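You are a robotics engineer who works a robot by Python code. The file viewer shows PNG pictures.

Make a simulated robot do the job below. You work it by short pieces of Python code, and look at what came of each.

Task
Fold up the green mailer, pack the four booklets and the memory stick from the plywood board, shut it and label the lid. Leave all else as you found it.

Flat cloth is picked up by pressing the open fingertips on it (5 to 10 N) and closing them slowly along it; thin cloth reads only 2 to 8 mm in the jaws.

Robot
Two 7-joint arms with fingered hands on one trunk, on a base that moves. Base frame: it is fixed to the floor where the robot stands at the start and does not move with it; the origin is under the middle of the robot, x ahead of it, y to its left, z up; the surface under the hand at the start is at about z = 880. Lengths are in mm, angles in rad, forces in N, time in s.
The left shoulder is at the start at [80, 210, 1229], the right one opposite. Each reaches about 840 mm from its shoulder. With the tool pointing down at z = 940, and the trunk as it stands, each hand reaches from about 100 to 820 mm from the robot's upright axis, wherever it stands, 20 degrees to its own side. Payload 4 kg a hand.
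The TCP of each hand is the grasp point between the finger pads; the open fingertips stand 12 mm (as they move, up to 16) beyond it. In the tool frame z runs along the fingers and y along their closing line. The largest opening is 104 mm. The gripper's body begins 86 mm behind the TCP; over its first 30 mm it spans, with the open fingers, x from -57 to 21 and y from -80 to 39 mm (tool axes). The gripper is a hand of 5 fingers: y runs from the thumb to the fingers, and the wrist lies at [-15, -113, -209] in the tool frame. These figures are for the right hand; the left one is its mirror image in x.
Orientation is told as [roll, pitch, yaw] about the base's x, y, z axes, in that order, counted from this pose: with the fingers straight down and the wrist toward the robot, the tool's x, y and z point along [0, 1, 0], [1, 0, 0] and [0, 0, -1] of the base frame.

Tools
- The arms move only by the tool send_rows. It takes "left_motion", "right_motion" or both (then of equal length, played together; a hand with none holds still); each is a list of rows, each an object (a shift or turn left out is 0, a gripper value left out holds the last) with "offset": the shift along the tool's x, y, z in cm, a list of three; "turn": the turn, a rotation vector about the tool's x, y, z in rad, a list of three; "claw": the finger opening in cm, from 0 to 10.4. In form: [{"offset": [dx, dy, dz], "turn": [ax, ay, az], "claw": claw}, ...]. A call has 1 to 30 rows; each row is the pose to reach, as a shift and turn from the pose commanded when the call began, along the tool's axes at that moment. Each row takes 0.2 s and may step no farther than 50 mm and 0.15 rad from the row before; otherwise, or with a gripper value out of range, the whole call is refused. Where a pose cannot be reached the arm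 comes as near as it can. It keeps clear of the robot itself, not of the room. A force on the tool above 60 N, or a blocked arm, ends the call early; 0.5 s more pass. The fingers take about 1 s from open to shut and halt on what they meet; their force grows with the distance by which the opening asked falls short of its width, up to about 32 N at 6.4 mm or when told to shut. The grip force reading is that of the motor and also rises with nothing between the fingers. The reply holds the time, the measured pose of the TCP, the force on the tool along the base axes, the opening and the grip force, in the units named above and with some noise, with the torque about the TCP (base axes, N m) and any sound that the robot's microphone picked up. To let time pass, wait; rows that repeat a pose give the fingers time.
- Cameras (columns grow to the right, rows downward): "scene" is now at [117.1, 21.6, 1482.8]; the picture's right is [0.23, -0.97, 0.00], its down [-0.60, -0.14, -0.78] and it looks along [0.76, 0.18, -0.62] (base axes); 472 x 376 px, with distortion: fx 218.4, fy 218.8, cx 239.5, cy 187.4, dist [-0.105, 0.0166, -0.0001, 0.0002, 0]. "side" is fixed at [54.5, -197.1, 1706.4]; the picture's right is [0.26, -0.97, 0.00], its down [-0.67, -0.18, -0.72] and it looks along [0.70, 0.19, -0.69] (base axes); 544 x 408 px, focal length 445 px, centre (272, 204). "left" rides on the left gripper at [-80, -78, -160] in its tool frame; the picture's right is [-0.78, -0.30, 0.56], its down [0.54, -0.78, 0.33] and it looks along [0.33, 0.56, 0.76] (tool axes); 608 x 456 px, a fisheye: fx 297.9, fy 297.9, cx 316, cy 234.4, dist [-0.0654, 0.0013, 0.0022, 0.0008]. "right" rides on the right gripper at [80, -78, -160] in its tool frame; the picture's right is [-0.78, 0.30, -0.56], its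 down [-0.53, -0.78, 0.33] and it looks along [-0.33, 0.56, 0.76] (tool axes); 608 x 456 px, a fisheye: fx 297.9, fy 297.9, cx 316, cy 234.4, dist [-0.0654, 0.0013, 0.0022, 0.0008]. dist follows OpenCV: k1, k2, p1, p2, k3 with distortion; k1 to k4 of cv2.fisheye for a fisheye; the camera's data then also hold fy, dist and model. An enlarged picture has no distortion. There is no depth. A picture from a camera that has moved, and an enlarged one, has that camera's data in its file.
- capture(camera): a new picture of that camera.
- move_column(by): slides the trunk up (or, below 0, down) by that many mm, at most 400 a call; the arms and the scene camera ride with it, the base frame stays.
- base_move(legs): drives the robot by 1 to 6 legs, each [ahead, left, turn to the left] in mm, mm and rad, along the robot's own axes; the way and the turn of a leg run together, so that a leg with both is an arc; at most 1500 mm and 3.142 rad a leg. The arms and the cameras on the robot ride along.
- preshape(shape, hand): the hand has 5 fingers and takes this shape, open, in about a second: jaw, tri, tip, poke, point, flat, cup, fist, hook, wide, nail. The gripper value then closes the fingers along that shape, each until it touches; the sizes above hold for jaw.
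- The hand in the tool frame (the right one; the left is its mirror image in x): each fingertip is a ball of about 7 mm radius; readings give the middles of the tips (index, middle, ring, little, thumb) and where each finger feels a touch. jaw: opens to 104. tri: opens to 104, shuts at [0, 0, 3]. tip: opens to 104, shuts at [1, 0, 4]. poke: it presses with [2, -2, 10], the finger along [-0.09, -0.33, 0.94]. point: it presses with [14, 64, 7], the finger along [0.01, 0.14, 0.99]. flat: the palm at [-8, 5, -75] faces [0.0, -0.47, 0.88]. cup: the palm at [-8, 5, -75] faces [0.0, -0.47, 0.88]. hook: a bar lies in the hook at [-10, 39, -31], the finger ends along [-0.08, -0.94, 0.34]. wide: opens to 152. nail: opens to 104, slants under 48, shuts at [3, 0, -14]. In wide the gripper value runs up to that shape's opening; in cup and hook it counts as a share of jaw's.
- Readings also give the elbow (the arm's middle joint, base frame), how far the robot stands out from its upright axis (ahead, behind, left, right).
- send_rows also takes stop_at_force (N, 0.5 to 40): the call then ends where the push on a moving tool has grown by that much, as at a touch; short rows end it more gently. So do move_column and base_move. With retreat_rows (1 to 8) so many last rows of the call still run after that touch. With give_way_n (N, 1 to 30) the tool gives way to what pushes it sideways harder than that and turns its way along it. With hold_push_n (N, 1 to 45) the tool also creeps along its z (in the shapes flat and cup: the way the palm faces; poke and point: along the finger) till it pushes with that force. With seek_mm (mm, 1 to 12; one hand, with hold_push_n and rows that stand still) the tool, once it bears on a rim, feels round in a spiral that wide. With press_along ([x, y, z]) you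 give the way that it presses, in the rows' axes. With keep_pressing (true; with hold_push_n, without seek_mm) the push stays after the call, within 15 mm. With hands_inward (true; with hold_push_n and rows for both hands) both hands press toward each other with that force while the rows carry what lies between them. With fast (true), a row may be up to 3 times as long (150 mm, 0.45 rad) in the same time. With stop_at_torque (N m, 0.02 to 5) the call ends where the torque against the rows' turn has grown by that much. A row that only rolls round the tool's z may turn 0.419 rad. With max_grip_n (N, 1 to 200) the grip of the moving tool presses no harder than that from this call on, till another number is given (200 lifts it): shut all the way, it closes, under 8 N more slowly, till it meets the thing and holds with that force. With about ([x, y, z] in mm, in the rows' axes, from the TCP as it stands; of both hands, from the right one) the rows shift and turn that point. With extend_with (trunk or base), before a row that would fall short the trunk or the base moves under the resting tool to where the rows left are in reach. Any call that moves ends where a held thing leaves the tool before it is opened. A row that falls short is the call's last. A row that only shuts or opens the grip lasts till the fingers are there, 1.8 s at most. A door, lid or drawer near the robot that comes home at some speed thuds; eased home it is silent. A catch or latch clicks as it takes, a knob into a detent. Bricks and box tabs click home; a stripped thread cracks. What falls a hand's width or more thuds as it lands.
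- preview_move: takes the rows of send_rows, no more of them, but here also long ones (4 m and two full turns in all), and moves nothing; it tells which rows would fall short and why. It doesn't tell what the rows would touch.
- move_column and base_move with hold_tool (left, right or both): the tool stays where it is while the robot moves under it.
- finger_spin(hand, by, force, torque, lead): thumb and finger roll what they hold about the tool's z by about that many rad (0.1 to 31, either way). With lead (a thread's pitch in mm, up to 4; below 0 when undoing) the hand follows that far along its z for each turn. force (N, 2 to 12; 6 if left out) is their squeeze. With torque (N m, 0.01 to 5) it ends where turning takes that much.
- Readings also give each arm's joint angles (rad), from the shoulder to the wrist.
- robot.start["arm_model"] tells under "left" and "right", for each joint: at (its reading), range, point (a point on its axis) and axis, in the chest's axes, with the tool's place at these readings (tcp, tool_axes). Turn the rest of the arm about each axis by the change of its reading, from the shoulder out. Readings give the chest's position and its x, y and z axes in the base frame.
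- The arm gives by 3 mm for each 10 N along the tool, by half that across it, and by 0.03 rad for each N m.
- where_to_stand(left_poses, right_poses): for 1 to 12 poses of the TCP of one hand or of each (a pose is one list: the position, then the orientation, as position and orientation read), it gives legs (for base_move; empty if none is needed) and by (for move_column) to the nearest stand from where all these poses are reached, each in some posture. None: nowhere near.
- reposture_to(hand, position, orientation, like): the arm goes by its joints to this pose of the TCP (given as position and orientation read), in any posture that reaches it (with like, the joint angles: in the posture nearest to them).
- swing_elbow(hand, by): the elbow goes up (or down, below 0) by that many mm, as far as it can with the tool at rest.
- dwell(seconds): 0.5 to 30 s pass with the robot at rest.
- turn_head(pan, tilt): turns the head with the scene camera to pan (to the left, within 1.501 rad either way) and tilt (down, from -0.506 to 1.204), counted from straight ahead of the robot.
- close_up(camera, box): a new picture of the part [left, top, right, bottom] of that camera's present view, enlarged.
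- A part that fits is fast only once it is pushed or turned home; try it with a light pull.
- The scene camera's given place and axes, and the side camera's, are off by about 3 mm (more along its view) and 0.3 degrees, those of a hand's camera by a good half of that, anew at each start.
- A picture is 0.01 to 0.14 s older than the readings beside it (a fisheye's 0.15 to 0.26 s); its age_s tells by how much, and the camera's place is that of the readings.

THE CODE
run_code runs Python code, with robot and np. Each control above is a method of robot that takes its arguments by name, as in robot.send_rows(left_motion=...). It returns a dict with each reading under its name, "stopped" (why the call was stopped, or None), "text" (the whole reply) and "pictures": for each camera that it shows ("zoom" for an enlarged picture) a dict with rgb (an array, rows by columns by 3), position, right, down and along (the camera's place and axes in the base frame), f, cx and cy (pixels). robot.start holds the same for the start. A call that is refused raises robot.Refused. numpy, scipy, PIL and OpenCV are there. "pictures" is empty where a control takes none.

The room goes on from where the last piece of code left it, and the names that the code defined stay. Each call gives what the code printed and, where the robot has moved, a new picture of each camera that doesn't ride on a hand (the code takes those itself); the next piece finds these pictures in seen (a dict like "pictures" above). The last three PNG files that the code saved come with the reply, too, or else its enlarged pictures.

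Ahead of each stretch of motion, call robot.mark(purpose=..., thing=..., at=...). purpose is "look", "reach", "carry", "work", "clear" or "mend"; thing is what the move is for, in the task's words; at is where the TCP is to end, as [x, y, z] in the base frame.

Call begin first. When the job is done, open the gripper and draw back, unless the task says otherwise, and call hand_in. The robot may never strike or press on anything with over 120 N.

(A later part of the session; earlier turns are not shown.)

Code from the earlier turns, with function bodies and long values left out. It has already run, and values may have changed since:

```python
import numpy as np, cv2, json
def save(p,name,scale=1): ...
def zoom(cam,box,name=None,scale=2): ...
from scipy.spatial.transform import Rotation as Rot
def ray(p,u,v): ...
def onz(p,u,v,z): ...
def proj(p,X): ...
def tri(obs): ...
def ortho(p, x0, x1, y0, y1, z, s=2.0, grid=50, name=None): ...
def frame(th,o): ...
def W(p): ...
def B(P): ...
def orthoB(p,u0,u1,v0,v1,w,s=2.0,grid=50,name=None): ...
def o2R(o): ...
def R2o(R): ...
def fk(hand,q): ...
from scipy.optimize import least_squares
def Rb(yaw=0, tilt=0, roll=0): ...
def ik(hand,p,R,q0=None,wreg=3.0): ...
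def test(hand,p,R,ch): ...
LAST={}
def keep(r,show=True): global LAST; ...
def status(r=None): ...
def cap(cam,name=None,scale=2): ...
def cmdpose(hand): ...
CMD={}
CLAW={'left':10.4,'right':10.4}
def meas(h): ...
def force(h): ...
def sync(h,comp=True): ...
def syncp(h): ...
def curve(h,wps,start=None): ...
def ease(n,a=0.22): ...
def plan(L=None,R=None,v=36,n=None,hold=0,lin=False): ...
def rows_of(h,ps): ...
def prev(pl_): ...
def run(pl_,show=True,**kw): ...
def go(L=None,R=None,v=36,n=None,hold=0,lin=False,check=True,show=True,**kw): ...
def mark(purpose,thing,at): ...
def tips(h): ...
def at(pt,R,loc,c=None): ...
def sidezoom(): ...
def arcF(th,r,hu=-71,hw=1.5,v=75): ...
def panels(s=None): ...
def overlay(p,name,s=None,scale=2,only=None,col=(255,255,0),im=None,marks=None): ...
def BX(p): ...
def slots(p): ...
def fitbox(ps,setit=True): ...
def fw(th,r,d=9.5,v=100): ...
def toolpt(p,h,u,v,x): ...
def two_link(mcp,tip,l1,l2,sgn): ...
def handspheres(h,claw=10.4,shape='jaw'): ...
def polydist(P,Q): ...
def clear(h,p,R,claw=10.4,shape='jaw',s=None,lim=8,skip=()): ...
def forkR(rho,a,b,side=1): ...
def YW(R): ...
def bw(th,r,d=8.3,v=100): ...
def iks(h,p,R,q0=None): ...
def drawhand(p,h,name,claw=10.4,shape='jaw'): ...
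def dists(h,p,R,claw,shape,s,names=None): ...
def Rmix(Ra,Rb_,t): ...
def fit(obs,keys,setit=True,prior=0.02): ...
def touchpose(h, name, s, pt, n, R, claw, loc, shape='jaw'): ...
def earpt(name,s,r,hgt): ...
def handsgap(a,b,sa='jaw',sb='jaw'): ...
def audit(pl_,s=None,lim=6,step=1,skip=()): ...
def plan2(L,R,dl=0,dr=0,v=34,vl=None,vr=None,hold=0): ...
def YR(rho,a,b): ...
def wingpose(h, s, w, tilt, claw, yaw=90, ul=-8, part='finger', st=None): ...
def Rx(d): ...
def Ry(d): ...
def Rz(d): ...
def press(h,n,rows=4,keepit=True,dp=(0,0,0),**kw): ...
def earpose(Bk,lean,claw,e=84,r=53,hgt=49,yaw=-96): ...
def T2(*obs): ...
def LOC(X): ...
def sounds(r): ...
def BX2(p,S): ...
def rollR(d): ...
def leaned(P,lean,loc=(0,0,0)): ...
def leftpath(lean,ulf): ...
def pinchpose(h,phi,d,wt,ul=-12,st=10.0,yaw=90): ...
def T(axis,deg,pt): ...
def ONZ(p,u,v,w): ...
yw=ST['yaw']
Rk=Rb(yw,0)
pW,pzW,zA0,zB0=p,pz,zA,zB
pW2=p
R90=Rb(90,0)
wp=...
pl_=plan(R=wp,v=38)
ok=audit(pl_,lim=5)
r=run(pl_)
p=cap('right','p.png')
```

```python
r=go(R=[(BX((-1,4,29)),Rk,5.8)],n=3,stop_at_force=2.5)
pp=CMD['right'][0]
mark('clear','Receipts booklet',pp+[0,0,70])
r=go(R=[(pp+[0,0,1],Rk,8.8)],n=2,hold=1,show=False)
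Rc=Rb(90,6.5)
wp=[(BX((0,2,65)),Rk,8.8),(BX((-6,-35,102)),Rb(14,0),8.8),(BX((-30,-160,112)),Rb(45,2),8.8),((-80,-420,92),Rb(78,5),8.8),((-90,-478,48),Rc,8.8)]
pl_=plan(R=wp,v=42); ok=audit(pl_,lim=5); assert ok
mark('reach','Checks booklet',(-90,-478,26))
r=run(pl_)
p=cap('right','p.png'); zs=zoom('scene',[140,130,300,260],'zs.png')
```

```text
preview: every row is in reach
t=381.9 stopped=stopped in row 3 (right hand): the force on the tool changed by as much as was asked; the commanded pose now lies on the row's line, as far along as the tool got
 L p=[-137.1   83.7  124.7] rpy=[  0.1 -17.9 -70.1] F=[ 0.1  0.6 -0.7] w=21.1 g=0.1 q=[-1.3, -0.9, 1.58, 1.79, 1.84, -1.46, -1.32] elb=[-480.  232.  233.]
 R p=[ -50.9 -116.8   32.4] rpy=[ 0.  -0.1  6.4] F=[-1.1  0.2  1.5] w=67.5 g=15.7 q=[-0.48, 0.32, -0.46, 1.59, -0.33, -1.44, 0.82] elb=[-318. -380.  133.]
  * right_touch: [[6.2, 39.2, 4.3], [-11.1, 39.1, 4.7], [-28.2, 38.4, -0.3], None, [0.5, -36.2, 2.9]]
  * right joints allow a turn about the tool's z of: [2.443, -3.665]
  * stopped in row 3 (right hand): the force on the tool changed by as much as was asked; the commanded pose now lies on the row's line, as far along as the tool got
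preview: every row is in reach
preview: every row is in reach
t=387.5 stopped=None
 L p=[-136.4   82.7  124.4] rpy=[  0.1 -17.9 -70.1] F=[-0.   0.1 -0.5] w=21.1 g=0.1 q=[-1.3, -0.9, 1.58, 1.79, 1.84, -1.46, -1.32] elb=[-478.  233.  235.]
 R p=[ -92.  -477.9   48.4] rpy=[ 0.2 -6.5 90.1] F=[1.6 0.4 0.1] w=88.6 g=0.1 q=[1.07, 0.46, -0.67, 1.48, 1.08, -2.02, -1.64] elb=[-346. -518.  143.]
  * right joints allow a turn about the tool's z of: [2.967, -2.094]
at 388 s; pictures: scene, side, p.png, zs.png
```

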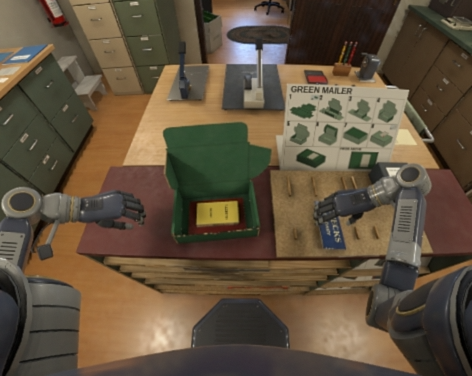

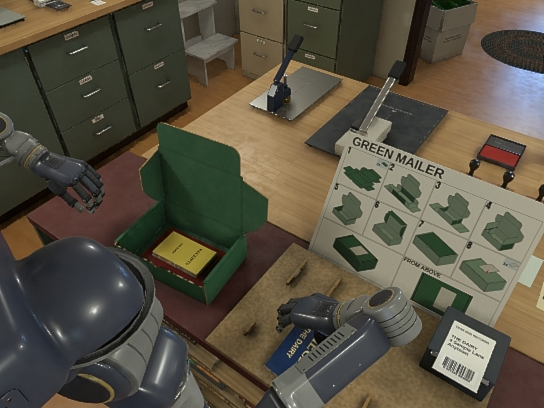

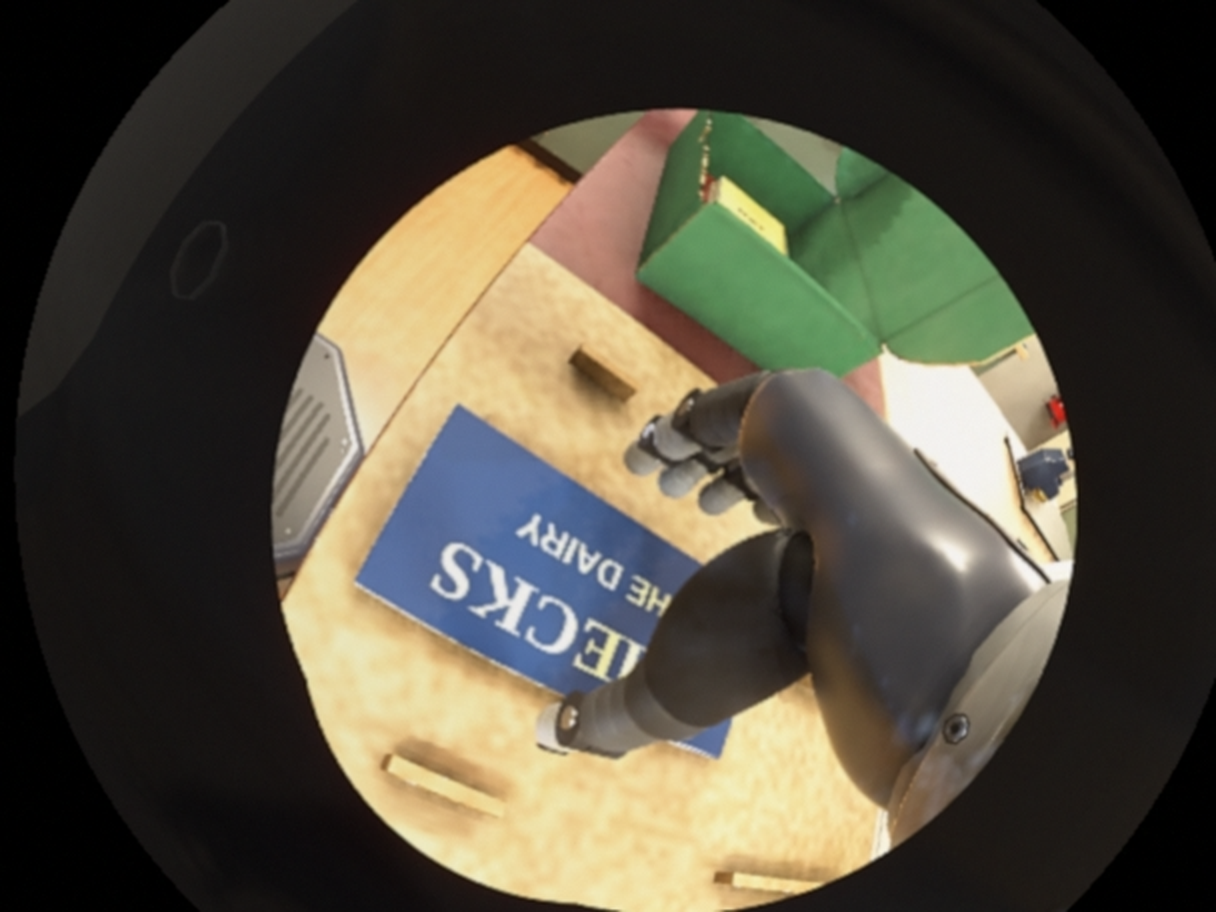

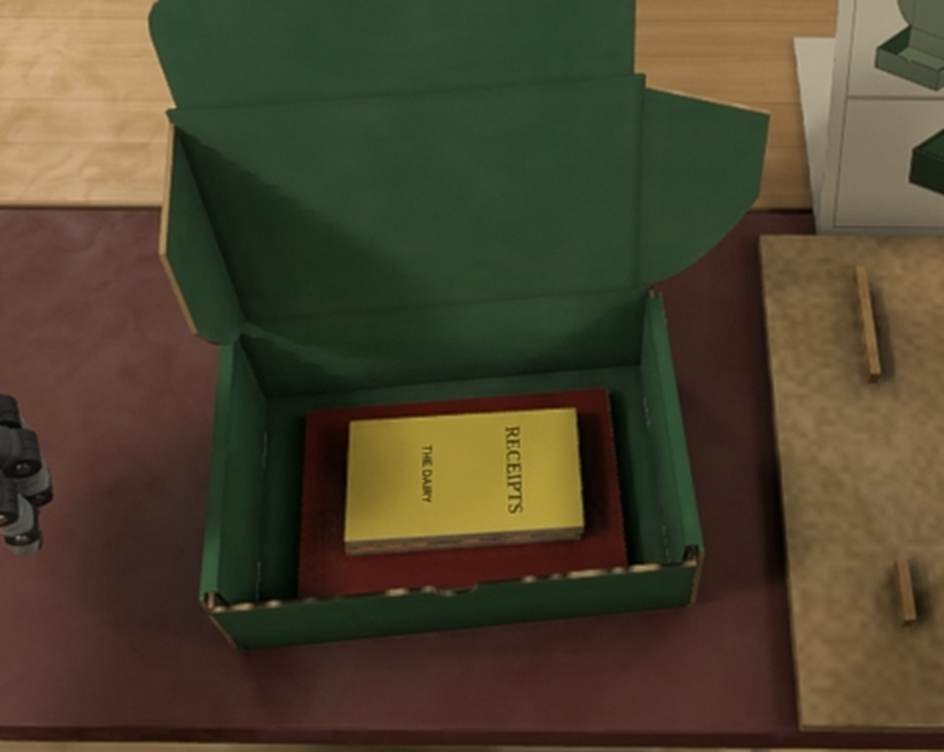

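```python
print(LAST['right_fingertips'], [np.round(ONZ(p,*q),1) for q in ((459,404,31.5),(356,584,18),(718,757,17.5))])
r=go(R=[((-89,-478,34),Rc,8.8)],n=2,show=False)
r=go(R=[((-89,-478,22),Rc,8.8)],n=4,lin=True,stop_at_force=2)
pm,Rm=meas('right'); print([np.round(pm+Rm@np.array(t),1) for t in LAST['right_fingertips']])
```

```text
[[4.1, 51.3, 4.1], [-11.0, 51.1, 3.9], [-27.8, 52.3, -0.5], [-43.7, 50.8, -16.2], [-0.2, -52.6, 2.9]] [array([-163.3, -440.7,   31.5]), array([-163.1, -514.2,   18. ]), array([  -5.3, -512.6,   17.5])]
preview: every row is in reach
preview: every row is in reach
t=389.7 stopped=stopped in row 4 (right hand): the force on the tool changed by as much as was asked; the commanded pose now lies on the row's line, as far along as the tool got
 L p=[-136.2   82.8  124.2] rpy=[  0.1 -17.9 -70.1] F=[0.1 0.5 0.1] w=21.1 g=0.1 q=[-1.3, -0.9, 1.58, 1.78, 1.84, -1.46, -1.32] elb=[-478.  233.  235.]
 R p=[ -91.2 -477.8   27.6] rpy=[ 0.3 -6.3 90.1] F=[-0.7  0.9 -0.1] w=88.5 g=0.1 q=[1.18, 0.49, -0.86, 1.43, 1.14, -1.92, -1.66] elb=[-355. -533.  151.]
  * right_touch: [None, None, None, None, [2.7, -57.3, 9.9]]
  * right joints allow a turn about the tool's z of: [2.967, -2.094]
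  * stopped in row 4 (right hand): the force on the tool changed by as much as was asked; the commanded pose now lies on the row's line, as far along as the tool got
[array([ -95.4, -426.4,   29.2]), array([ -80.3, -426.6,   29.3]), array([ -63.5, -425.8,   33.7]), array([ -47.5, -429. ,   49.1]), array([ -90.9, -529.8,   18.9])]
at 390 s; pictures: scene, side
```

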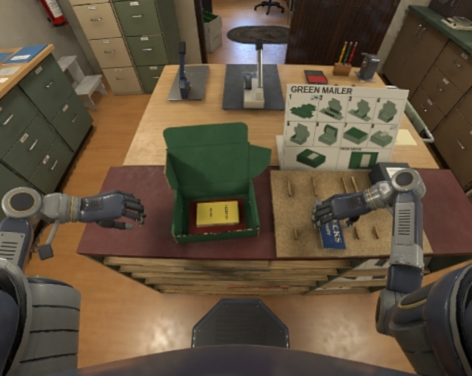

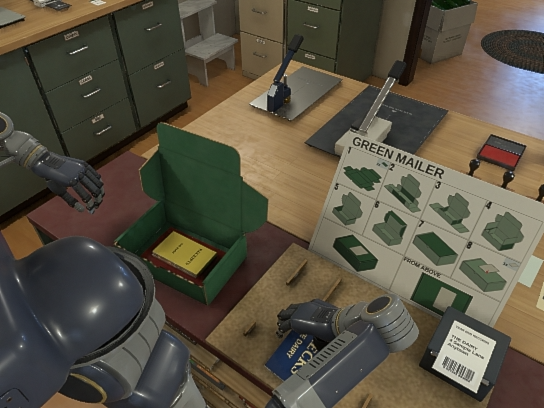

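```python
pp=CMD['right'][0]; print(pp)
r=go(R=[(pp+[0,0,-2.0],Rc,5.6)],n=2,hold=2,max_grip_n=14)
pm,Rm=meas('right'); print([np.round(pm+Rm@np.array(t),1) for t in LAST['right_fingertips']])
p=cap('right','p.png')
```

```text
[ -89.1 -477.4   27. ]
preview: every row is in reach
t=390.9 stopped=None
 L p=[-136.6   82.6  124.4] rpy=[  0.1 -17.9 -70.1] F=[ 0.1 -0.2 -0.8] w=21.1 g=0.0 q=[-1.3, -0.9, 1.58, 1.78, 1.84, -1.46, -1.32] elb=[-478.  231.  236.]
 R p=[ -91.  -479.    28.4] rpy=[ 0.  -6.  90.1] F=[ 0.8 -1.5  6.2] w=69.5 g=13.5 q=[1.22, 0.52, -0.93, 1.44, 1.18, -1.89, -1.65] elb=[-360. -541.  154.]
  * left_mean force: [0.24, -0.49, 0.03]
  * right_mean force: [0.17, -1.41, 5.55]
  * right_touch: [[5.8, 36.8, 5.2], [-11.8, 36.5, 3.9], [-26.6, 35.9, -0.7], None, [-0.2, -39.3, 6.6]]
  * right joints allow a turn about the tool's z of: [2.967, -2.094]
[array([ -96.6, -437.4,   28.6]), array([ -79.9, -437.7,   28.3]), array([ -63.9, -438.4,   32.3]), array([ -49.5, -441.5,   44.9]), array([ -90.3, -522.3,   20.8])]
at 391 s; pictures: scene, side, p.png
```

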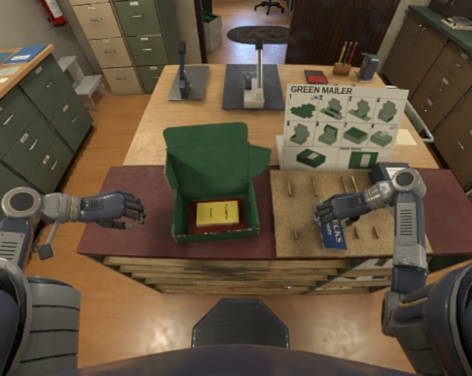

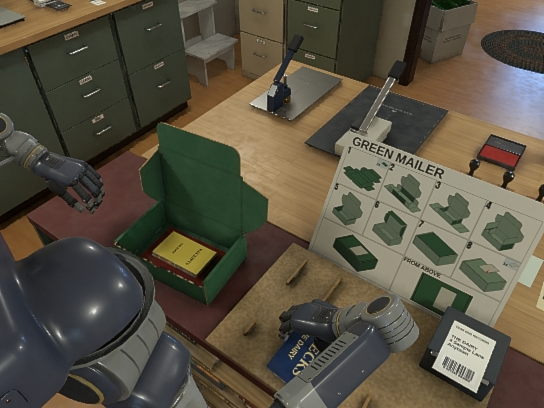

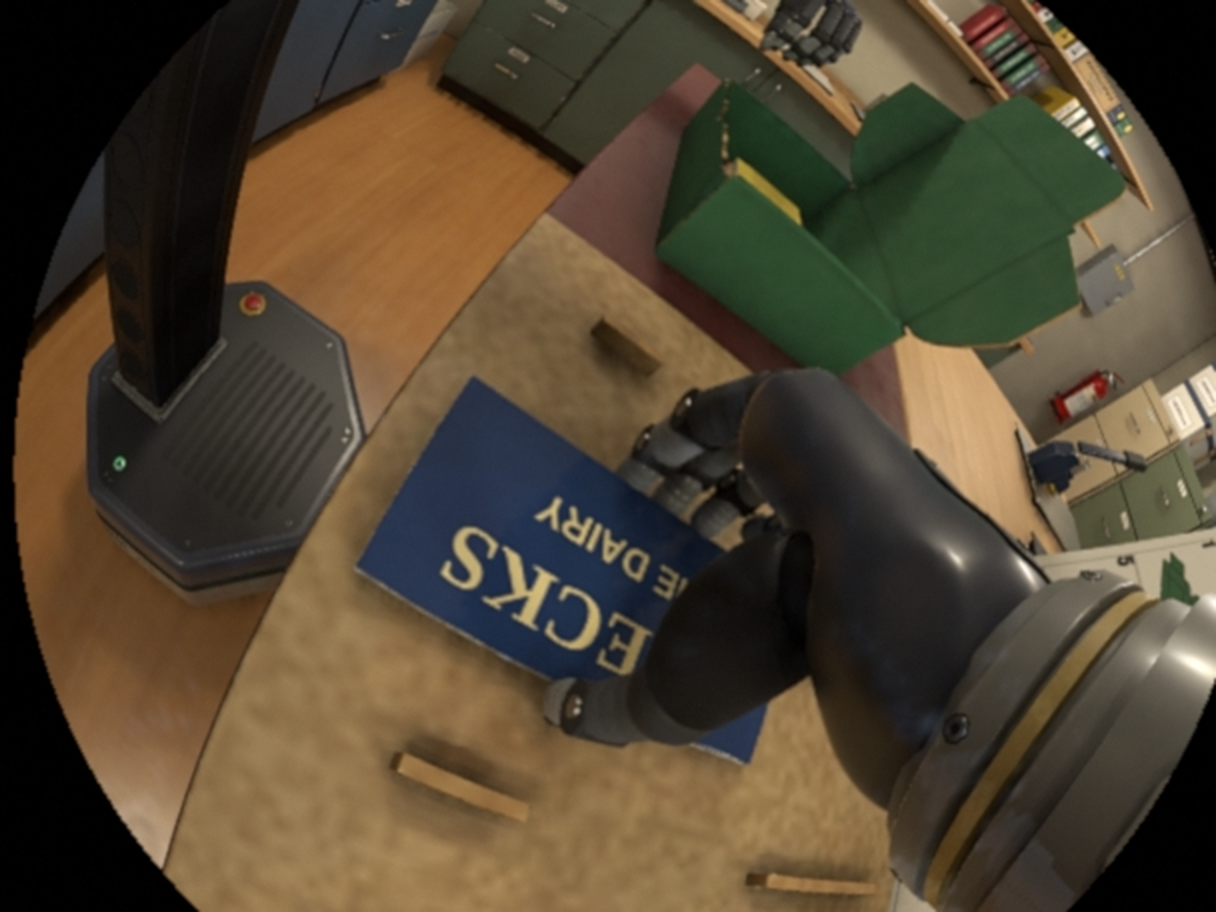

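```python
mark('carry','Checks booklet',BX((0,3,42)))
pp=CMD['right'][0]
r=go(R=[(pp+[0,0,16],Rc,5.6)],n=4)
print(LAST['right_fingertips'])
p=cap('right','p.png')
```

```text
preview: every row is in reach
t=392.2 stopped=None
 L p=[-136.5   82.7  124.6] rpy=[  0.1 -17.9 -70.1] F=[ 0.2 -0.9 -0.6] w=21.1 g=0.1 q=[-1.3, -0.9, 1.58, 1.79, 1.84, -1.46, -1.32] elb=[-479.  233.  237.]
 R p=[ -90.2 -478.3   41.3] rpy=[ 0.2 -6.4 90.1] F=[0.  0.5 0. ] w=60.3 g=13.9 q=[1.28, 0.59, -1.06, 1.46, 1.28, -1.84, -1.59] elb=[-367. -562.  169.]
  * right_touch: [[6.2, 34.3, 4.9], [-11.2, 34.5, 4.9], [-25.8, 32.9, 0.9], None, [-4.6, -39.5, 10.9]]
  * right joints allow a turn about the tool's z of: [2.967, -2.094]
[[6.0, 38.6, 3.7], [-11.4, 38.7, 4.2], [-27.3, 39.0, 0.8], [-41.1, 34.6, -12.1], [0.2, -37.9, 3.2]]
at 392 s; pictures: scene, side, p.png
```

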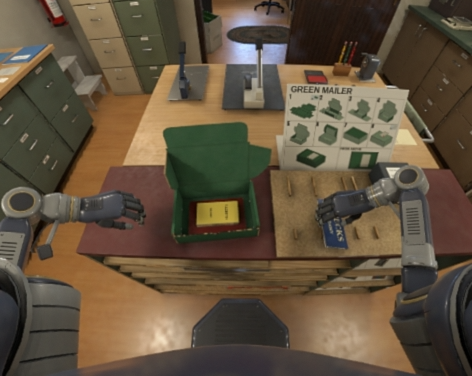

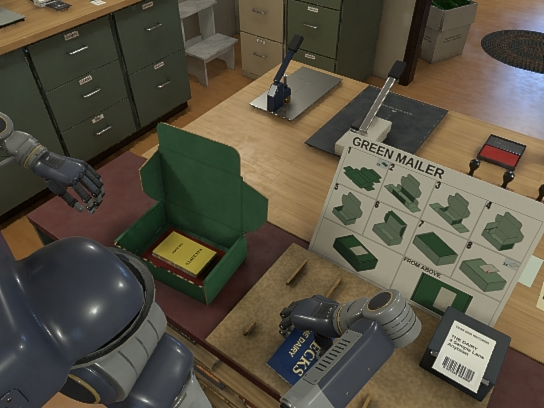

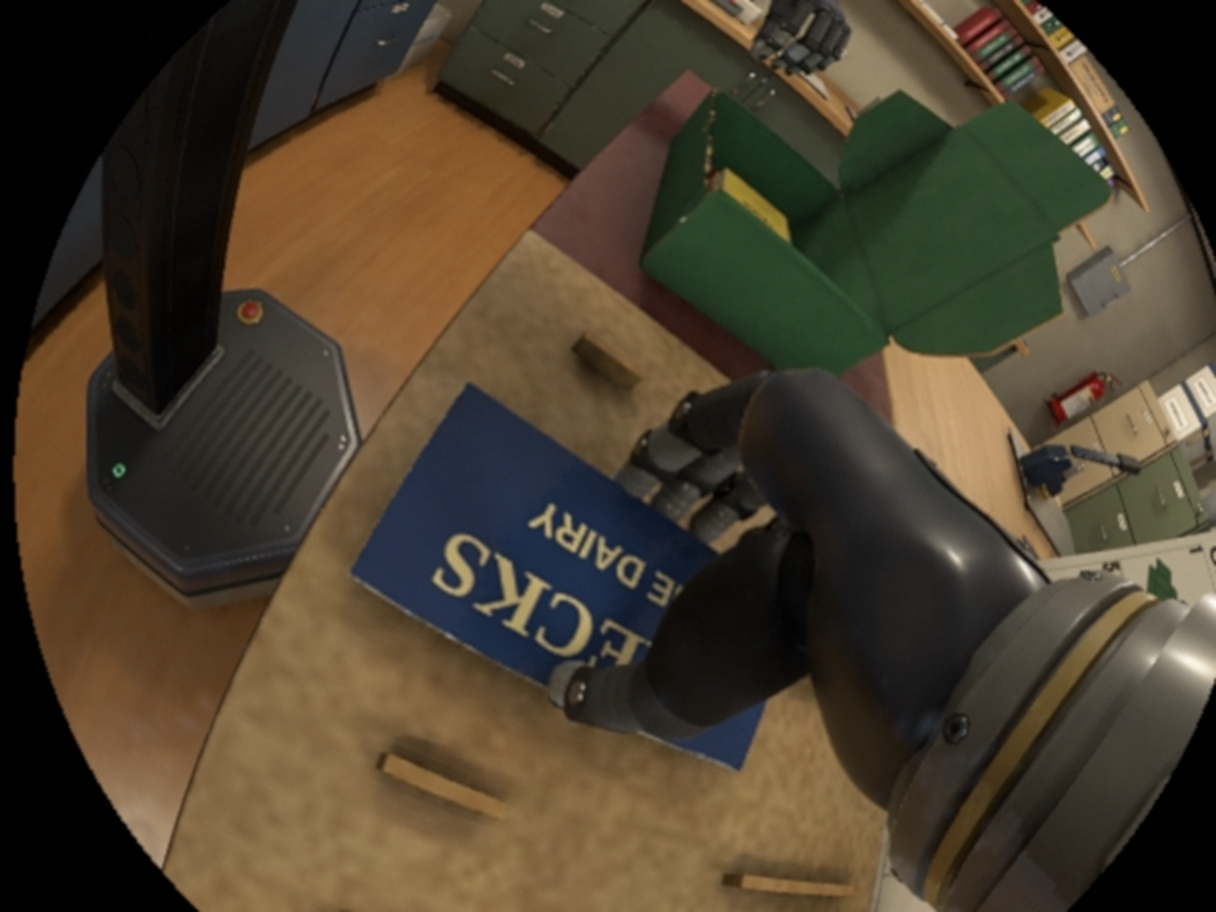

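```python
z1=zoom('right',[240,300,340,390],'z1.png'); zA=zoom('scene',[268,155,448,262],'zA.png'); zB=zoom('side',[220,290,360,395],'zB.png')
def bookfit(obs,L,Wd,x0):
    # obs: (pic,(sx,sy),u,v) corner signs along length / width
    def pts(x,s): return x[:3]+Rot.from_euler('xyz',x[3:],degrees=True).as_matrix()@np.array([s[0]*L/2,s[1]*Wd/2,0])
    def res(x):
        out=[]
        for pic,s,u,v in obs:
            o,d=ray(pic,u/2-.25,v/2-.25); X=W(pts(x,s))-o; out.append(X-d*(X@d))
        return np.concatenate(out)
    s=least_squares(res,np.array(x0,float)); print(np.round(s.x,1),np.round(np.abs(s.fun).max(),2),[np.round(pts(s.x,q),1) for q in ((-1,1),(-1,-1),(1,-1),(1,1))]); return s.x
bookfit([(p,(-1,1),469,382),(p,(-1,-1),352,573),(p,(1,-1),740,769)],157,72.5,[-87,-478,32,12,0,0])
```

```text
[ -85.7 -483.3   35.2   11.6    0.6   -0.7] 0.0 [array([-163.7, -446.8,   43.3]), array([-164.8, -517.8,   28.7]), array([  -7.8, -519.9,   27.1]), array([  -6.7, -448.9,   41.7])]
at 392 s; pictures: z1.png, zA.png, zB.png
```

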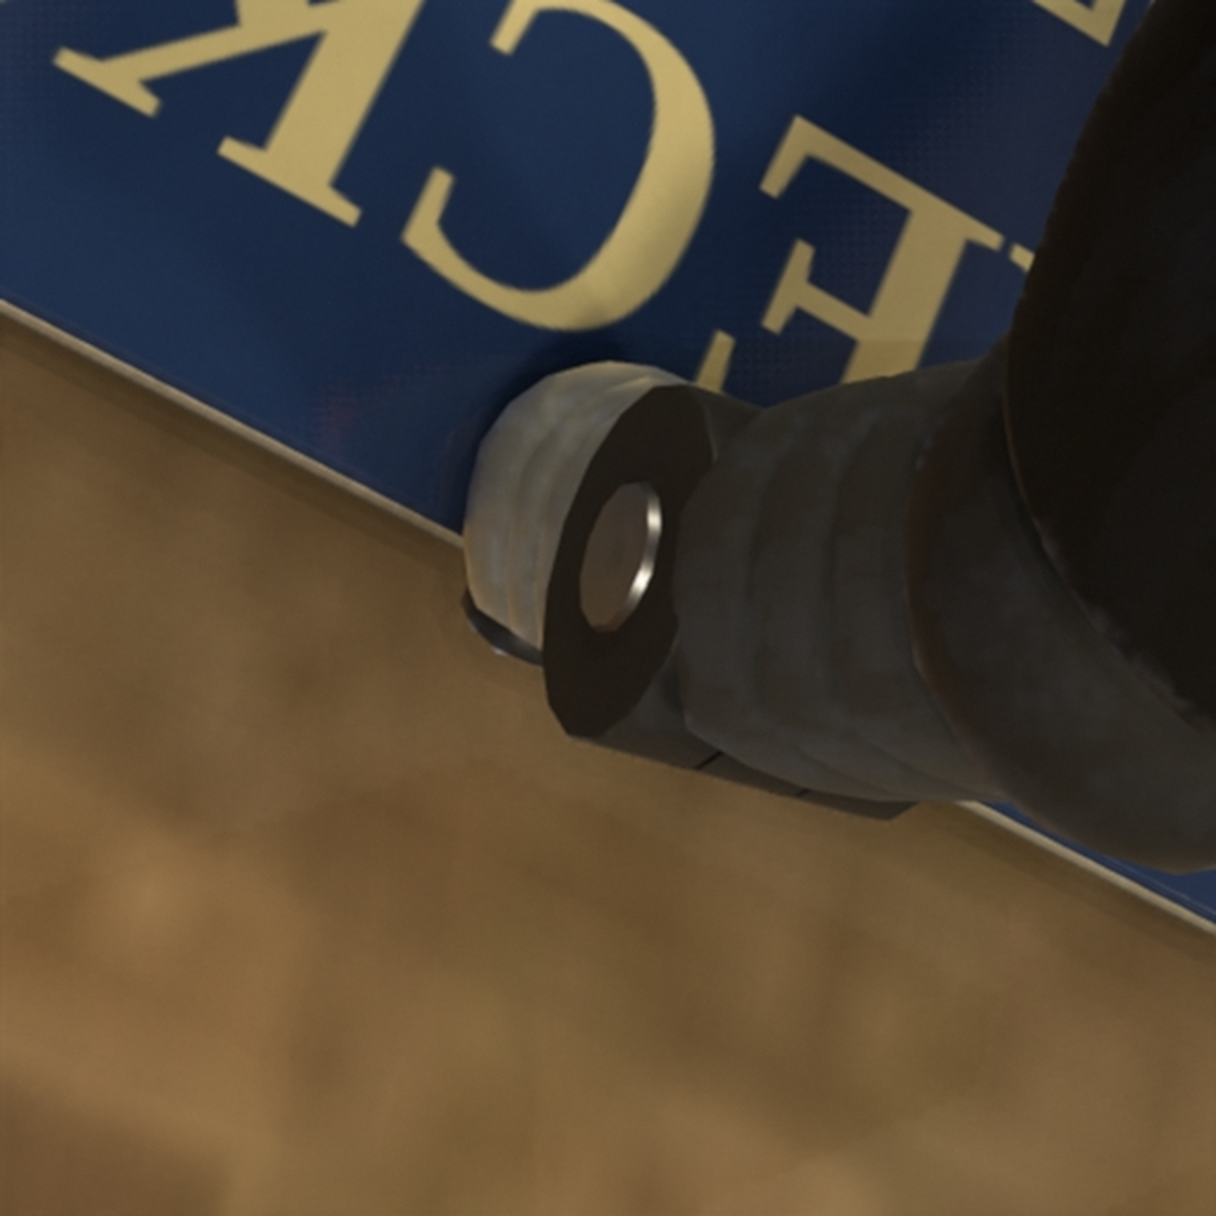

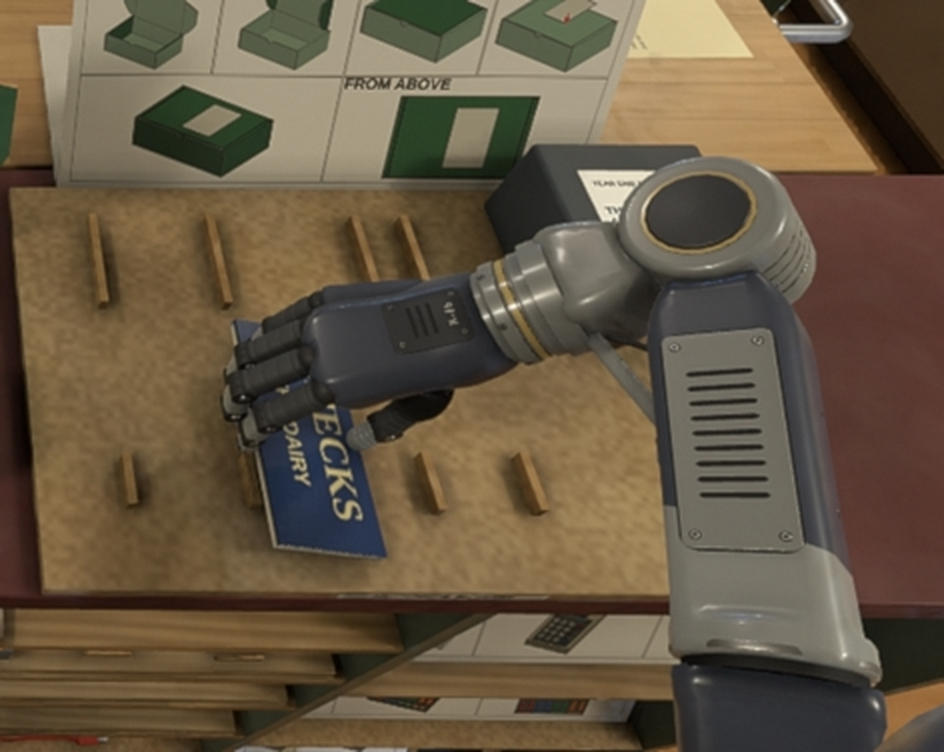

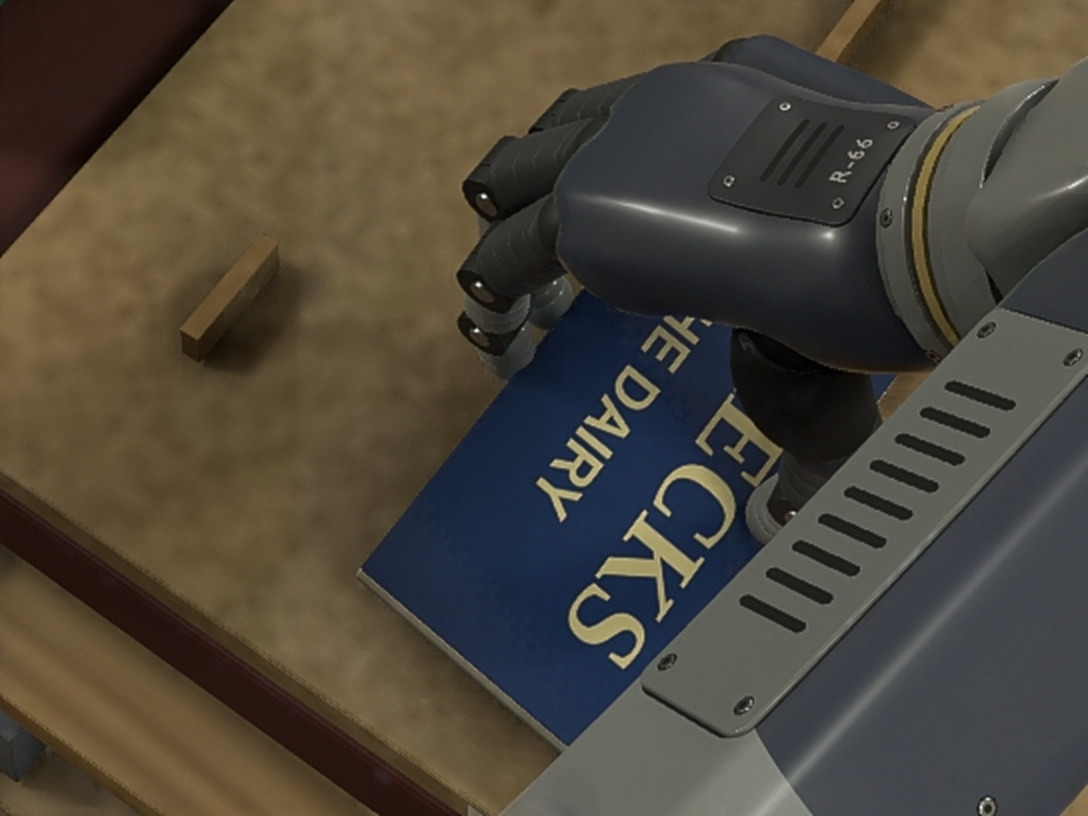

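```python
Rl=Rb(yw,-5)
wp=[((-95,-468,48),Rb(75,2),5.6),((-104,-440,50),Rb(42,-3),5.6),((-112,-408,48),Rl,5.6)]
r=go(R=wp,v=30)
print(LAST['right_fingertips'])
p=cap('right','p.png'); z1=zoom('right',[240,300,340,390],'z1.png')
```

```text
preview: every row is in reach
t=396.7 stopped=None
 L p=[-137.1   84.2  125.2] rpy=[  0.1 -17.9 -70.1] F=[ 0.5 -0.9  0. ] w=21.1 g=0.0 q=[-1.3, -0.9, 1.58, 1.78, 1.84, -1.46, -1.32] elb=[-478.  233.  237.]
 R p=[-113.1 -410.1   47.5] rpy=[-0.1  5.3  6.4] F=[-0.3  0.2 -1.1] w=60.2 g=14.2 q=[1.42, -0.46, -0.99, 2.17, -0.04, -1.45, -0.68] elb=[-431. -269.  160.]
  * right_touch: [[6.1, 33.1, 5.3], [-11.2, 34.3, 5.5], [-27.4, 32.6, 0.5], None, [-5.0, -39.8, 10.5]]
  * right joints allow a turn about the tool's z of: [1.92, -4.014]
[[6.0, 38.6, 3.7], [-10.5, 38.1, 3.6], [-28.1, 37.8, -0.6], [-41.1, 34.6, -12.1], [0.2, -37.9, 3.2]]
at 397 s; pictures: scene, side, p.png, z1.png
```

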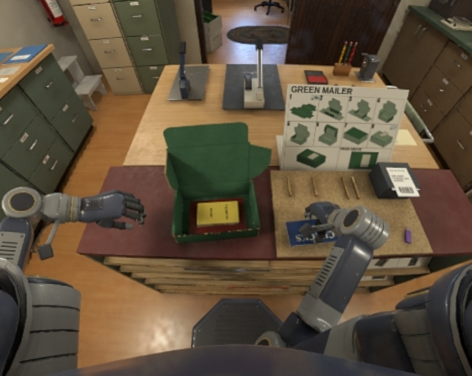

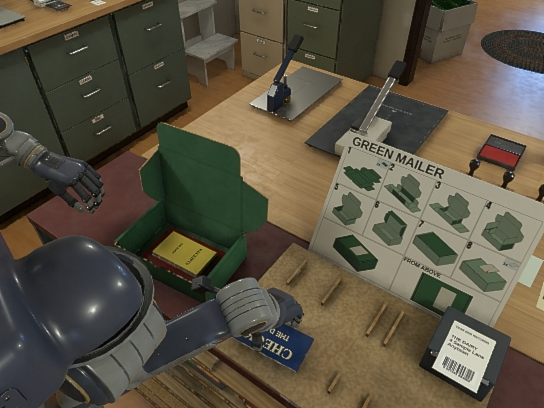

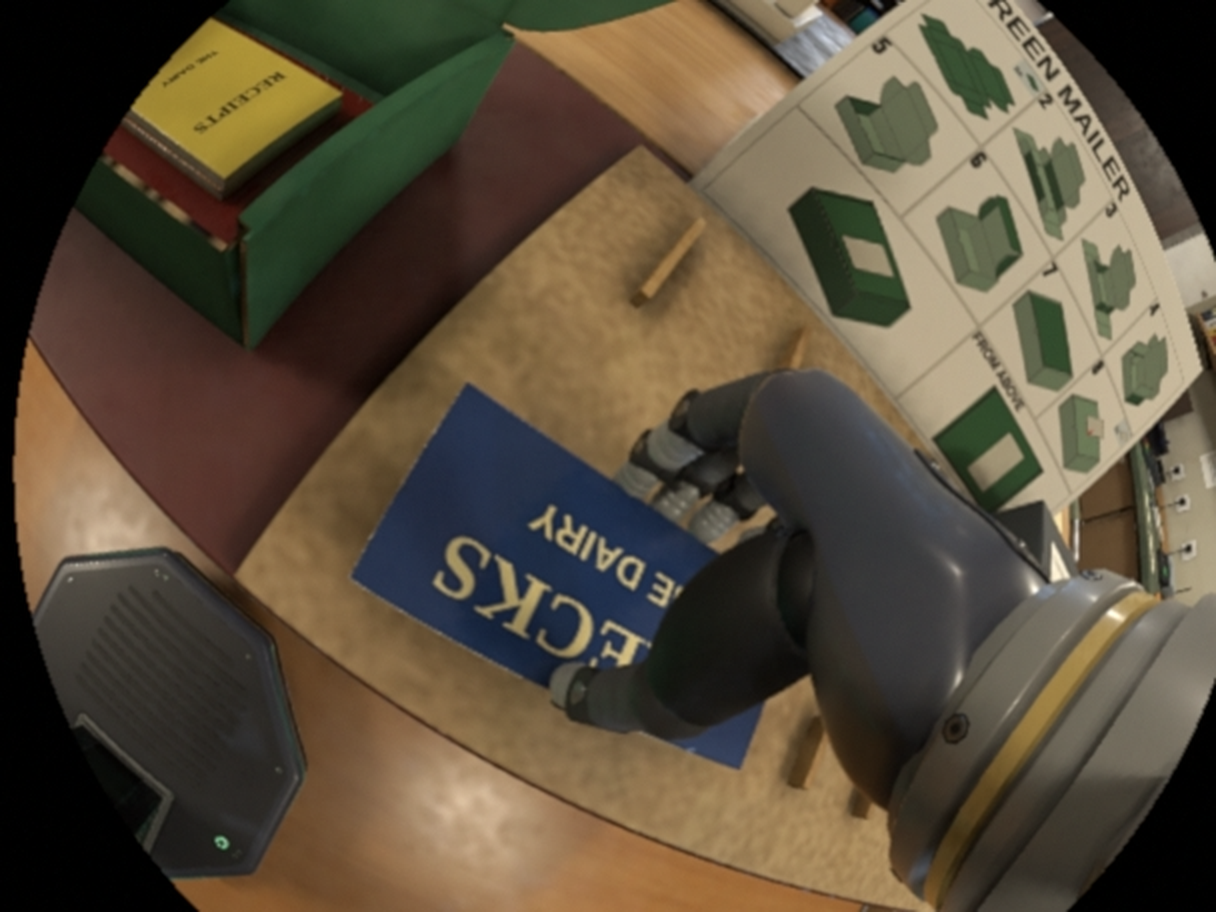

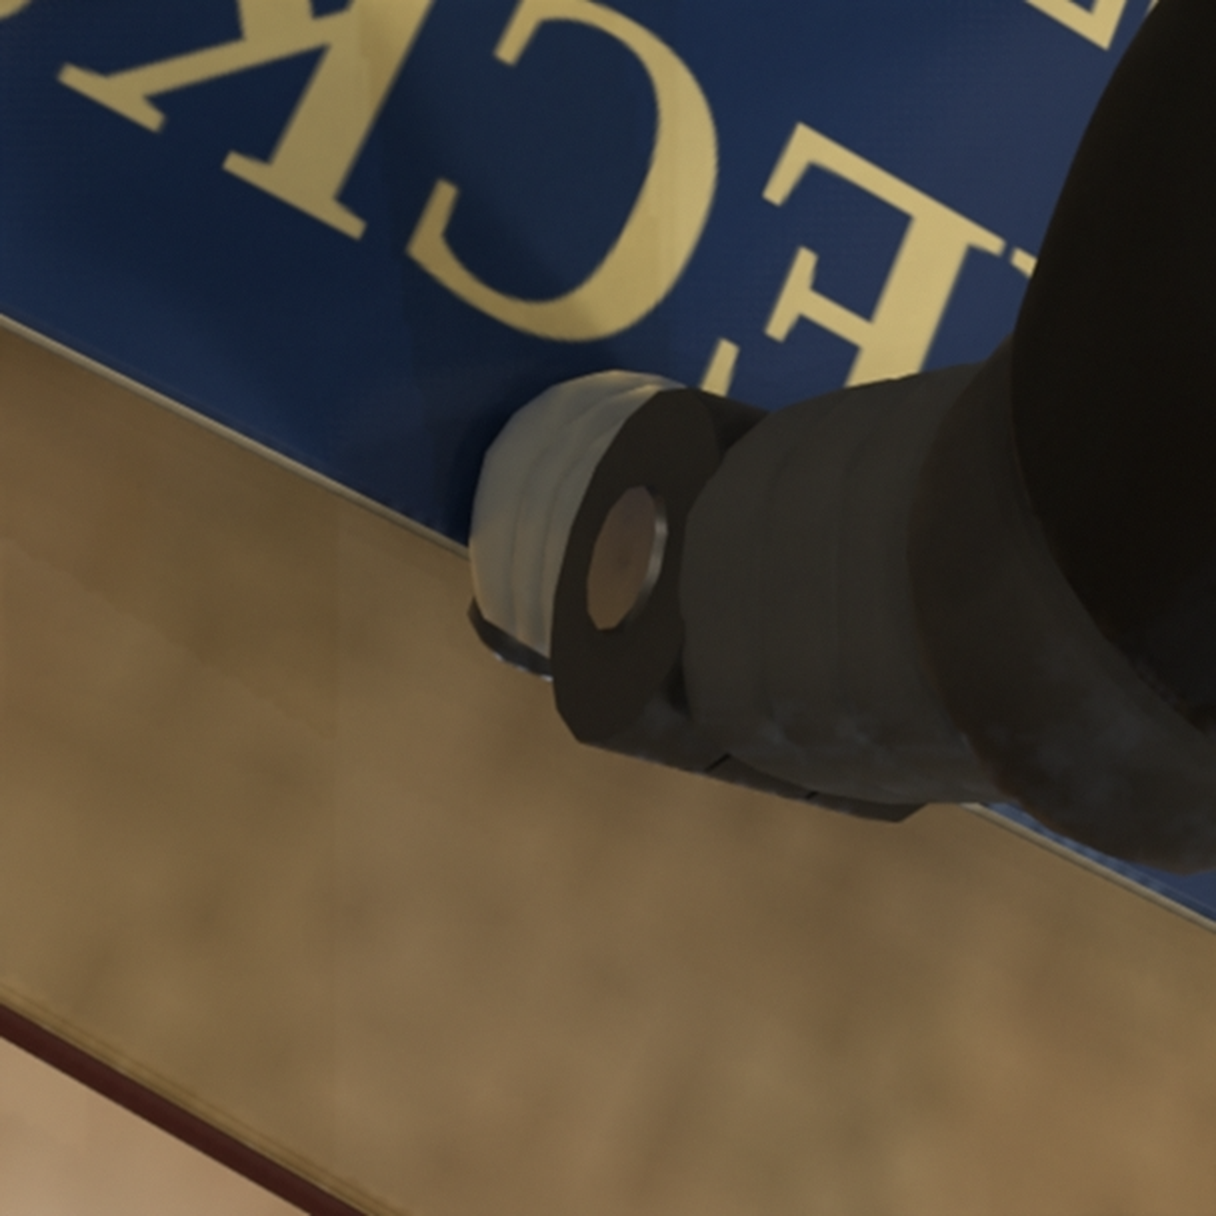

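```python
wp=[((-106,-385,85),Rl,5.6),(BX((-12,-185,112)),Rl,5.6),(BX((0,-25,106)),Rl,5.6),(BX((3,3,80)),Rl,5.6),(BX((3,4,54)),Rl,5.6)]
pl_=plan(R=wp,v=32); ok=audit(pl_,lim=5); assert ok; r=run(pl_)
if not r['stopped']: r=go(R=[(BX((3,4,38)),Rl,5.6)],n=4,lin=True,stop_at_force=2)
p=cap('right','p.png'); zs=zoom('scene',[140,130,300,260],'zs.png'); zA=zoom('scene',[370,200,440,262],'zA.png')
```

```text
preview: every row is in reach
t=400.7 stopped=None
 L p=[-137.1   84.2  125.2] rpy=[  0.1 -17.9 -70.1] F=[ 0.1 -0.1  0.5] w=21.1 g=0.2 q=[-1.3, -0.9, 1.58, 1.79, 1.84, -1.46, -1.32] elb=[-478.  233.  237.]
 R p=[ -47.3 -119.    55.7] rpy=[-0.1  5.2  6.3] F=[ 0.2  0.1 -0.4] w=59.9 g=13.6 q=[1.51, -0.74, -1.88, 1.59, -0.81, -1.24, 0.18] elb=[-424. -213.  196.]
  * right_touch: [[6.0, 33.7, 4.6], [-11.2, 33.6, 4.4], [-27.9, 32.8, 1.3], None, [-5.1, -41.7, 10.8]]
  * right joints allow a turn about the tool's z of: [1.396, -1.047]
preview: every row is in reach
t=402.1 stopped=stopped in row 4 (right hand): the force on the tool changed by as much as was asked; the commanded pose now lies on the row's line, as far along as the tool got
 L p=[-136.8   84.1  125.1] rpy=[  0.1 -17.9 -70.1] F=[ 0.1 -0.5 -0.3] w=21.1 g=0.0 q=[-1.3, -0.9, 1.58, 1.79, 1.84, -1.46, -1.32] elb=[-478.  233.  237.]
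 R p=[ -47.8 -117.3   44.7] rpy=[-0.1  5.   6.3] F=[ 0.5 -0.4 -0.6] w=59.6 g=14.3 q=[1.51, -0.72, -1.86, 1.56, -0.8, -1.21, 0.19] elb=[-425. -217.  194.]
  * right_touch: [[6.0, 33.6, 4.1], [-11.1, 33.1, 3.6], [-27.3, 32.9, 1.1], None, [-4.8, -39.8, 11.2]]
  * right joints allow a turn about the tool's z of: [1.396, -1.047]
  * stopped in row 4 (right hand): the force on the tool changed by as much as was asked; the commanded pose now lies on the row's line, as far along as the tool got
at 402 s; pictures: scene, side, p.png, zs.png, zA.png
```

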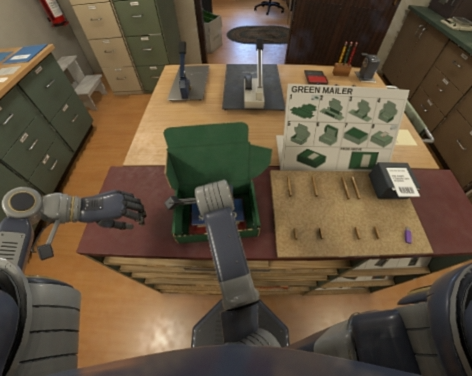

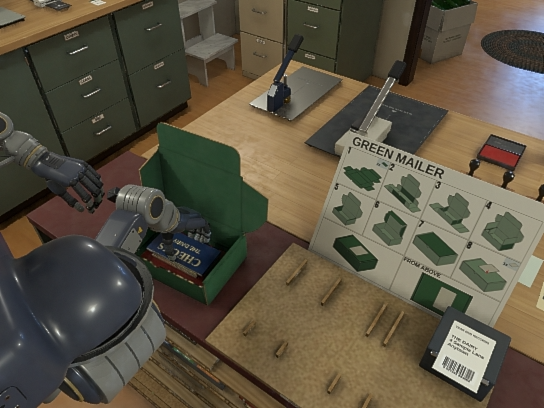

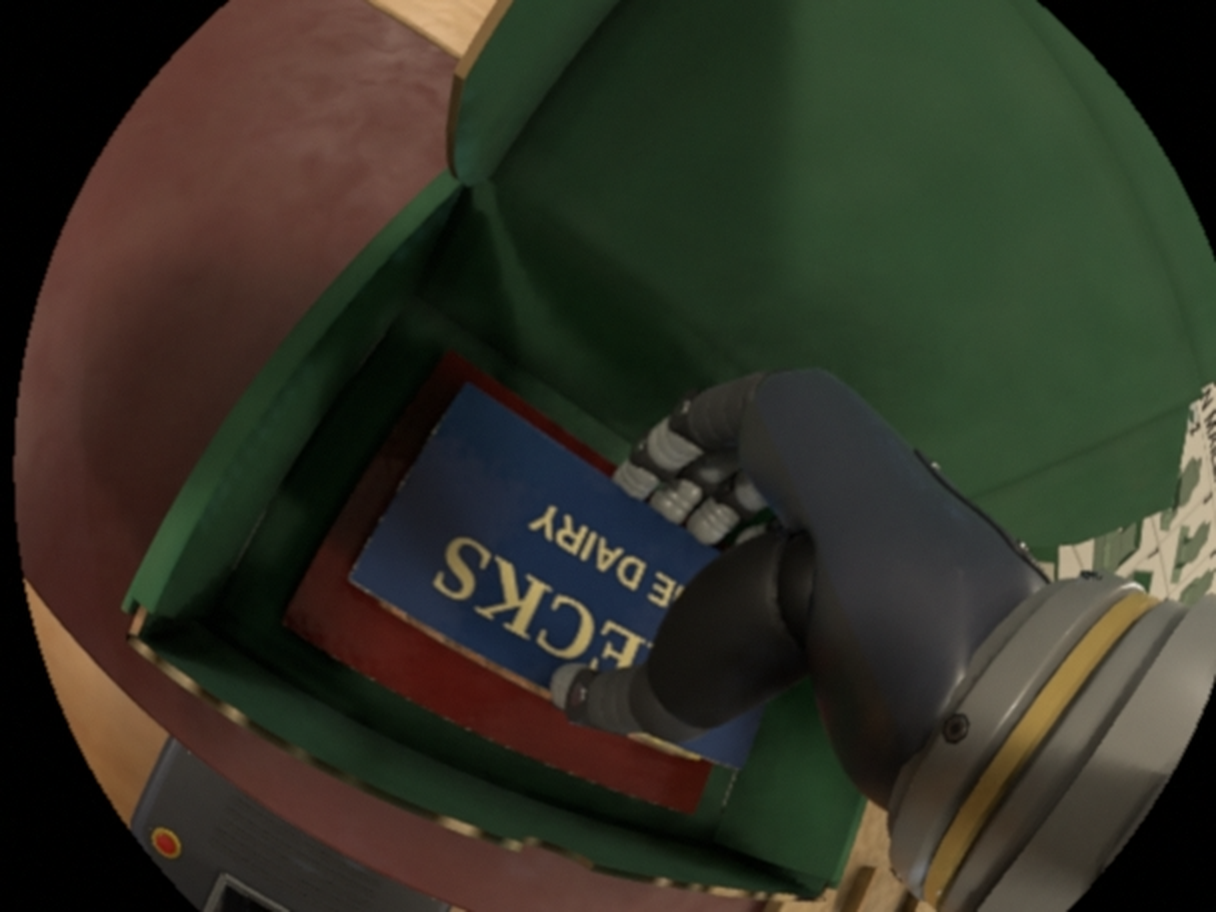

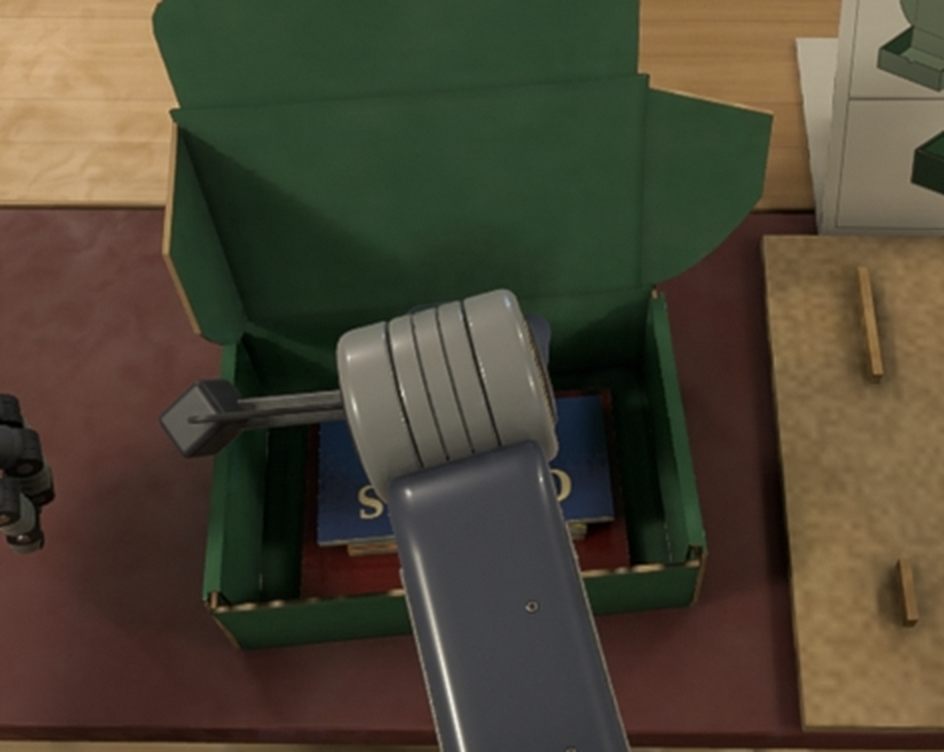

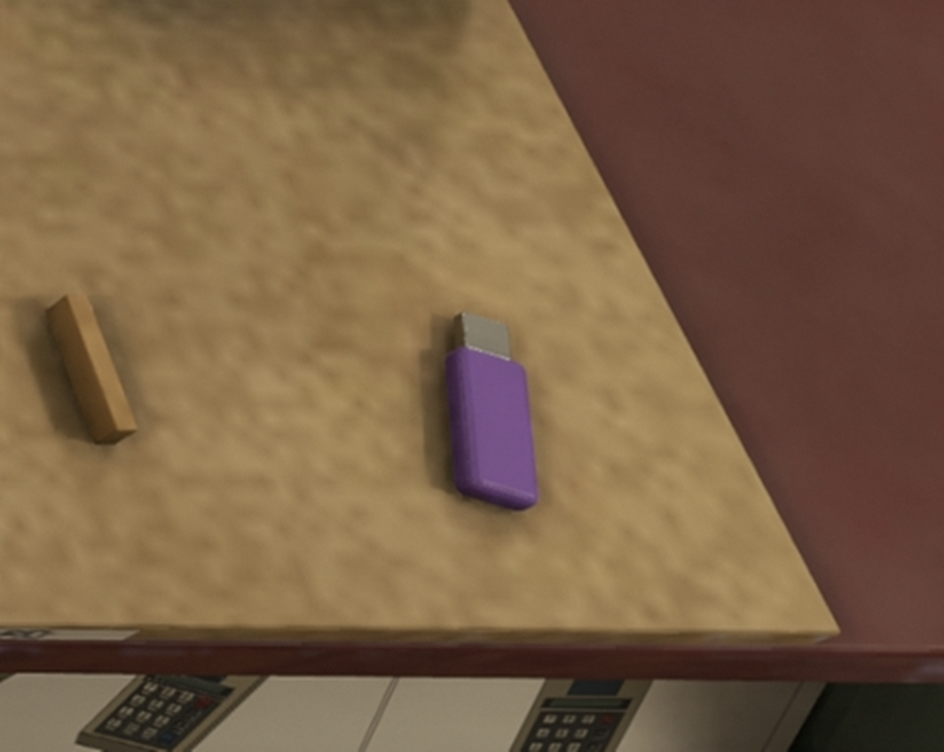

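```python
pp=CMD['right'][0]
mark('clear','Checks booklet',pp+[0,0,60])
r=go(R=[(pp+[0,0,0.5],Rl,8.4)],n=2,hold=1,show=False)
Rs=Rb(71,0)
wp=[(BX((2,2,72)),Rl,8.4),(BX((-6,-40,104)),Rb(9,-3),8.4),(BX((-45,-190,112)),Rb(22,0),8.4),((-125,-540,92),Rb(50,0),8.4),((-132,-728,48),Rs,8.4)]
pl_=plan(R=wp,v=44); ok=audit(pl_,lim=5)
if ok:
    mark('reach','memory stick',(-130,-730,15))
    r=run(pl_)
    r=robot.preshape(shape='nail',hand='right'); keep(r,False); print(r['right_fingertips'],r['right_width']); CLAW['right']=r['right_width']/10
    p=cap('right','p.png'); zs=zoom('scene',[140,130,300,260],'zs.png')
```

```text
preview: every row is in reach
preview: right hand would fall short: row 9, 10, 11, 12 (row 9: joint 1 at its end (1 is at the shoulder); short by 19.0 mm and 0.035 rad; another posture of the arm reaches the last pose; with extend_with the robot looks for a place from which the rows are in reach)
at 404 s; pictures: scene, side
```

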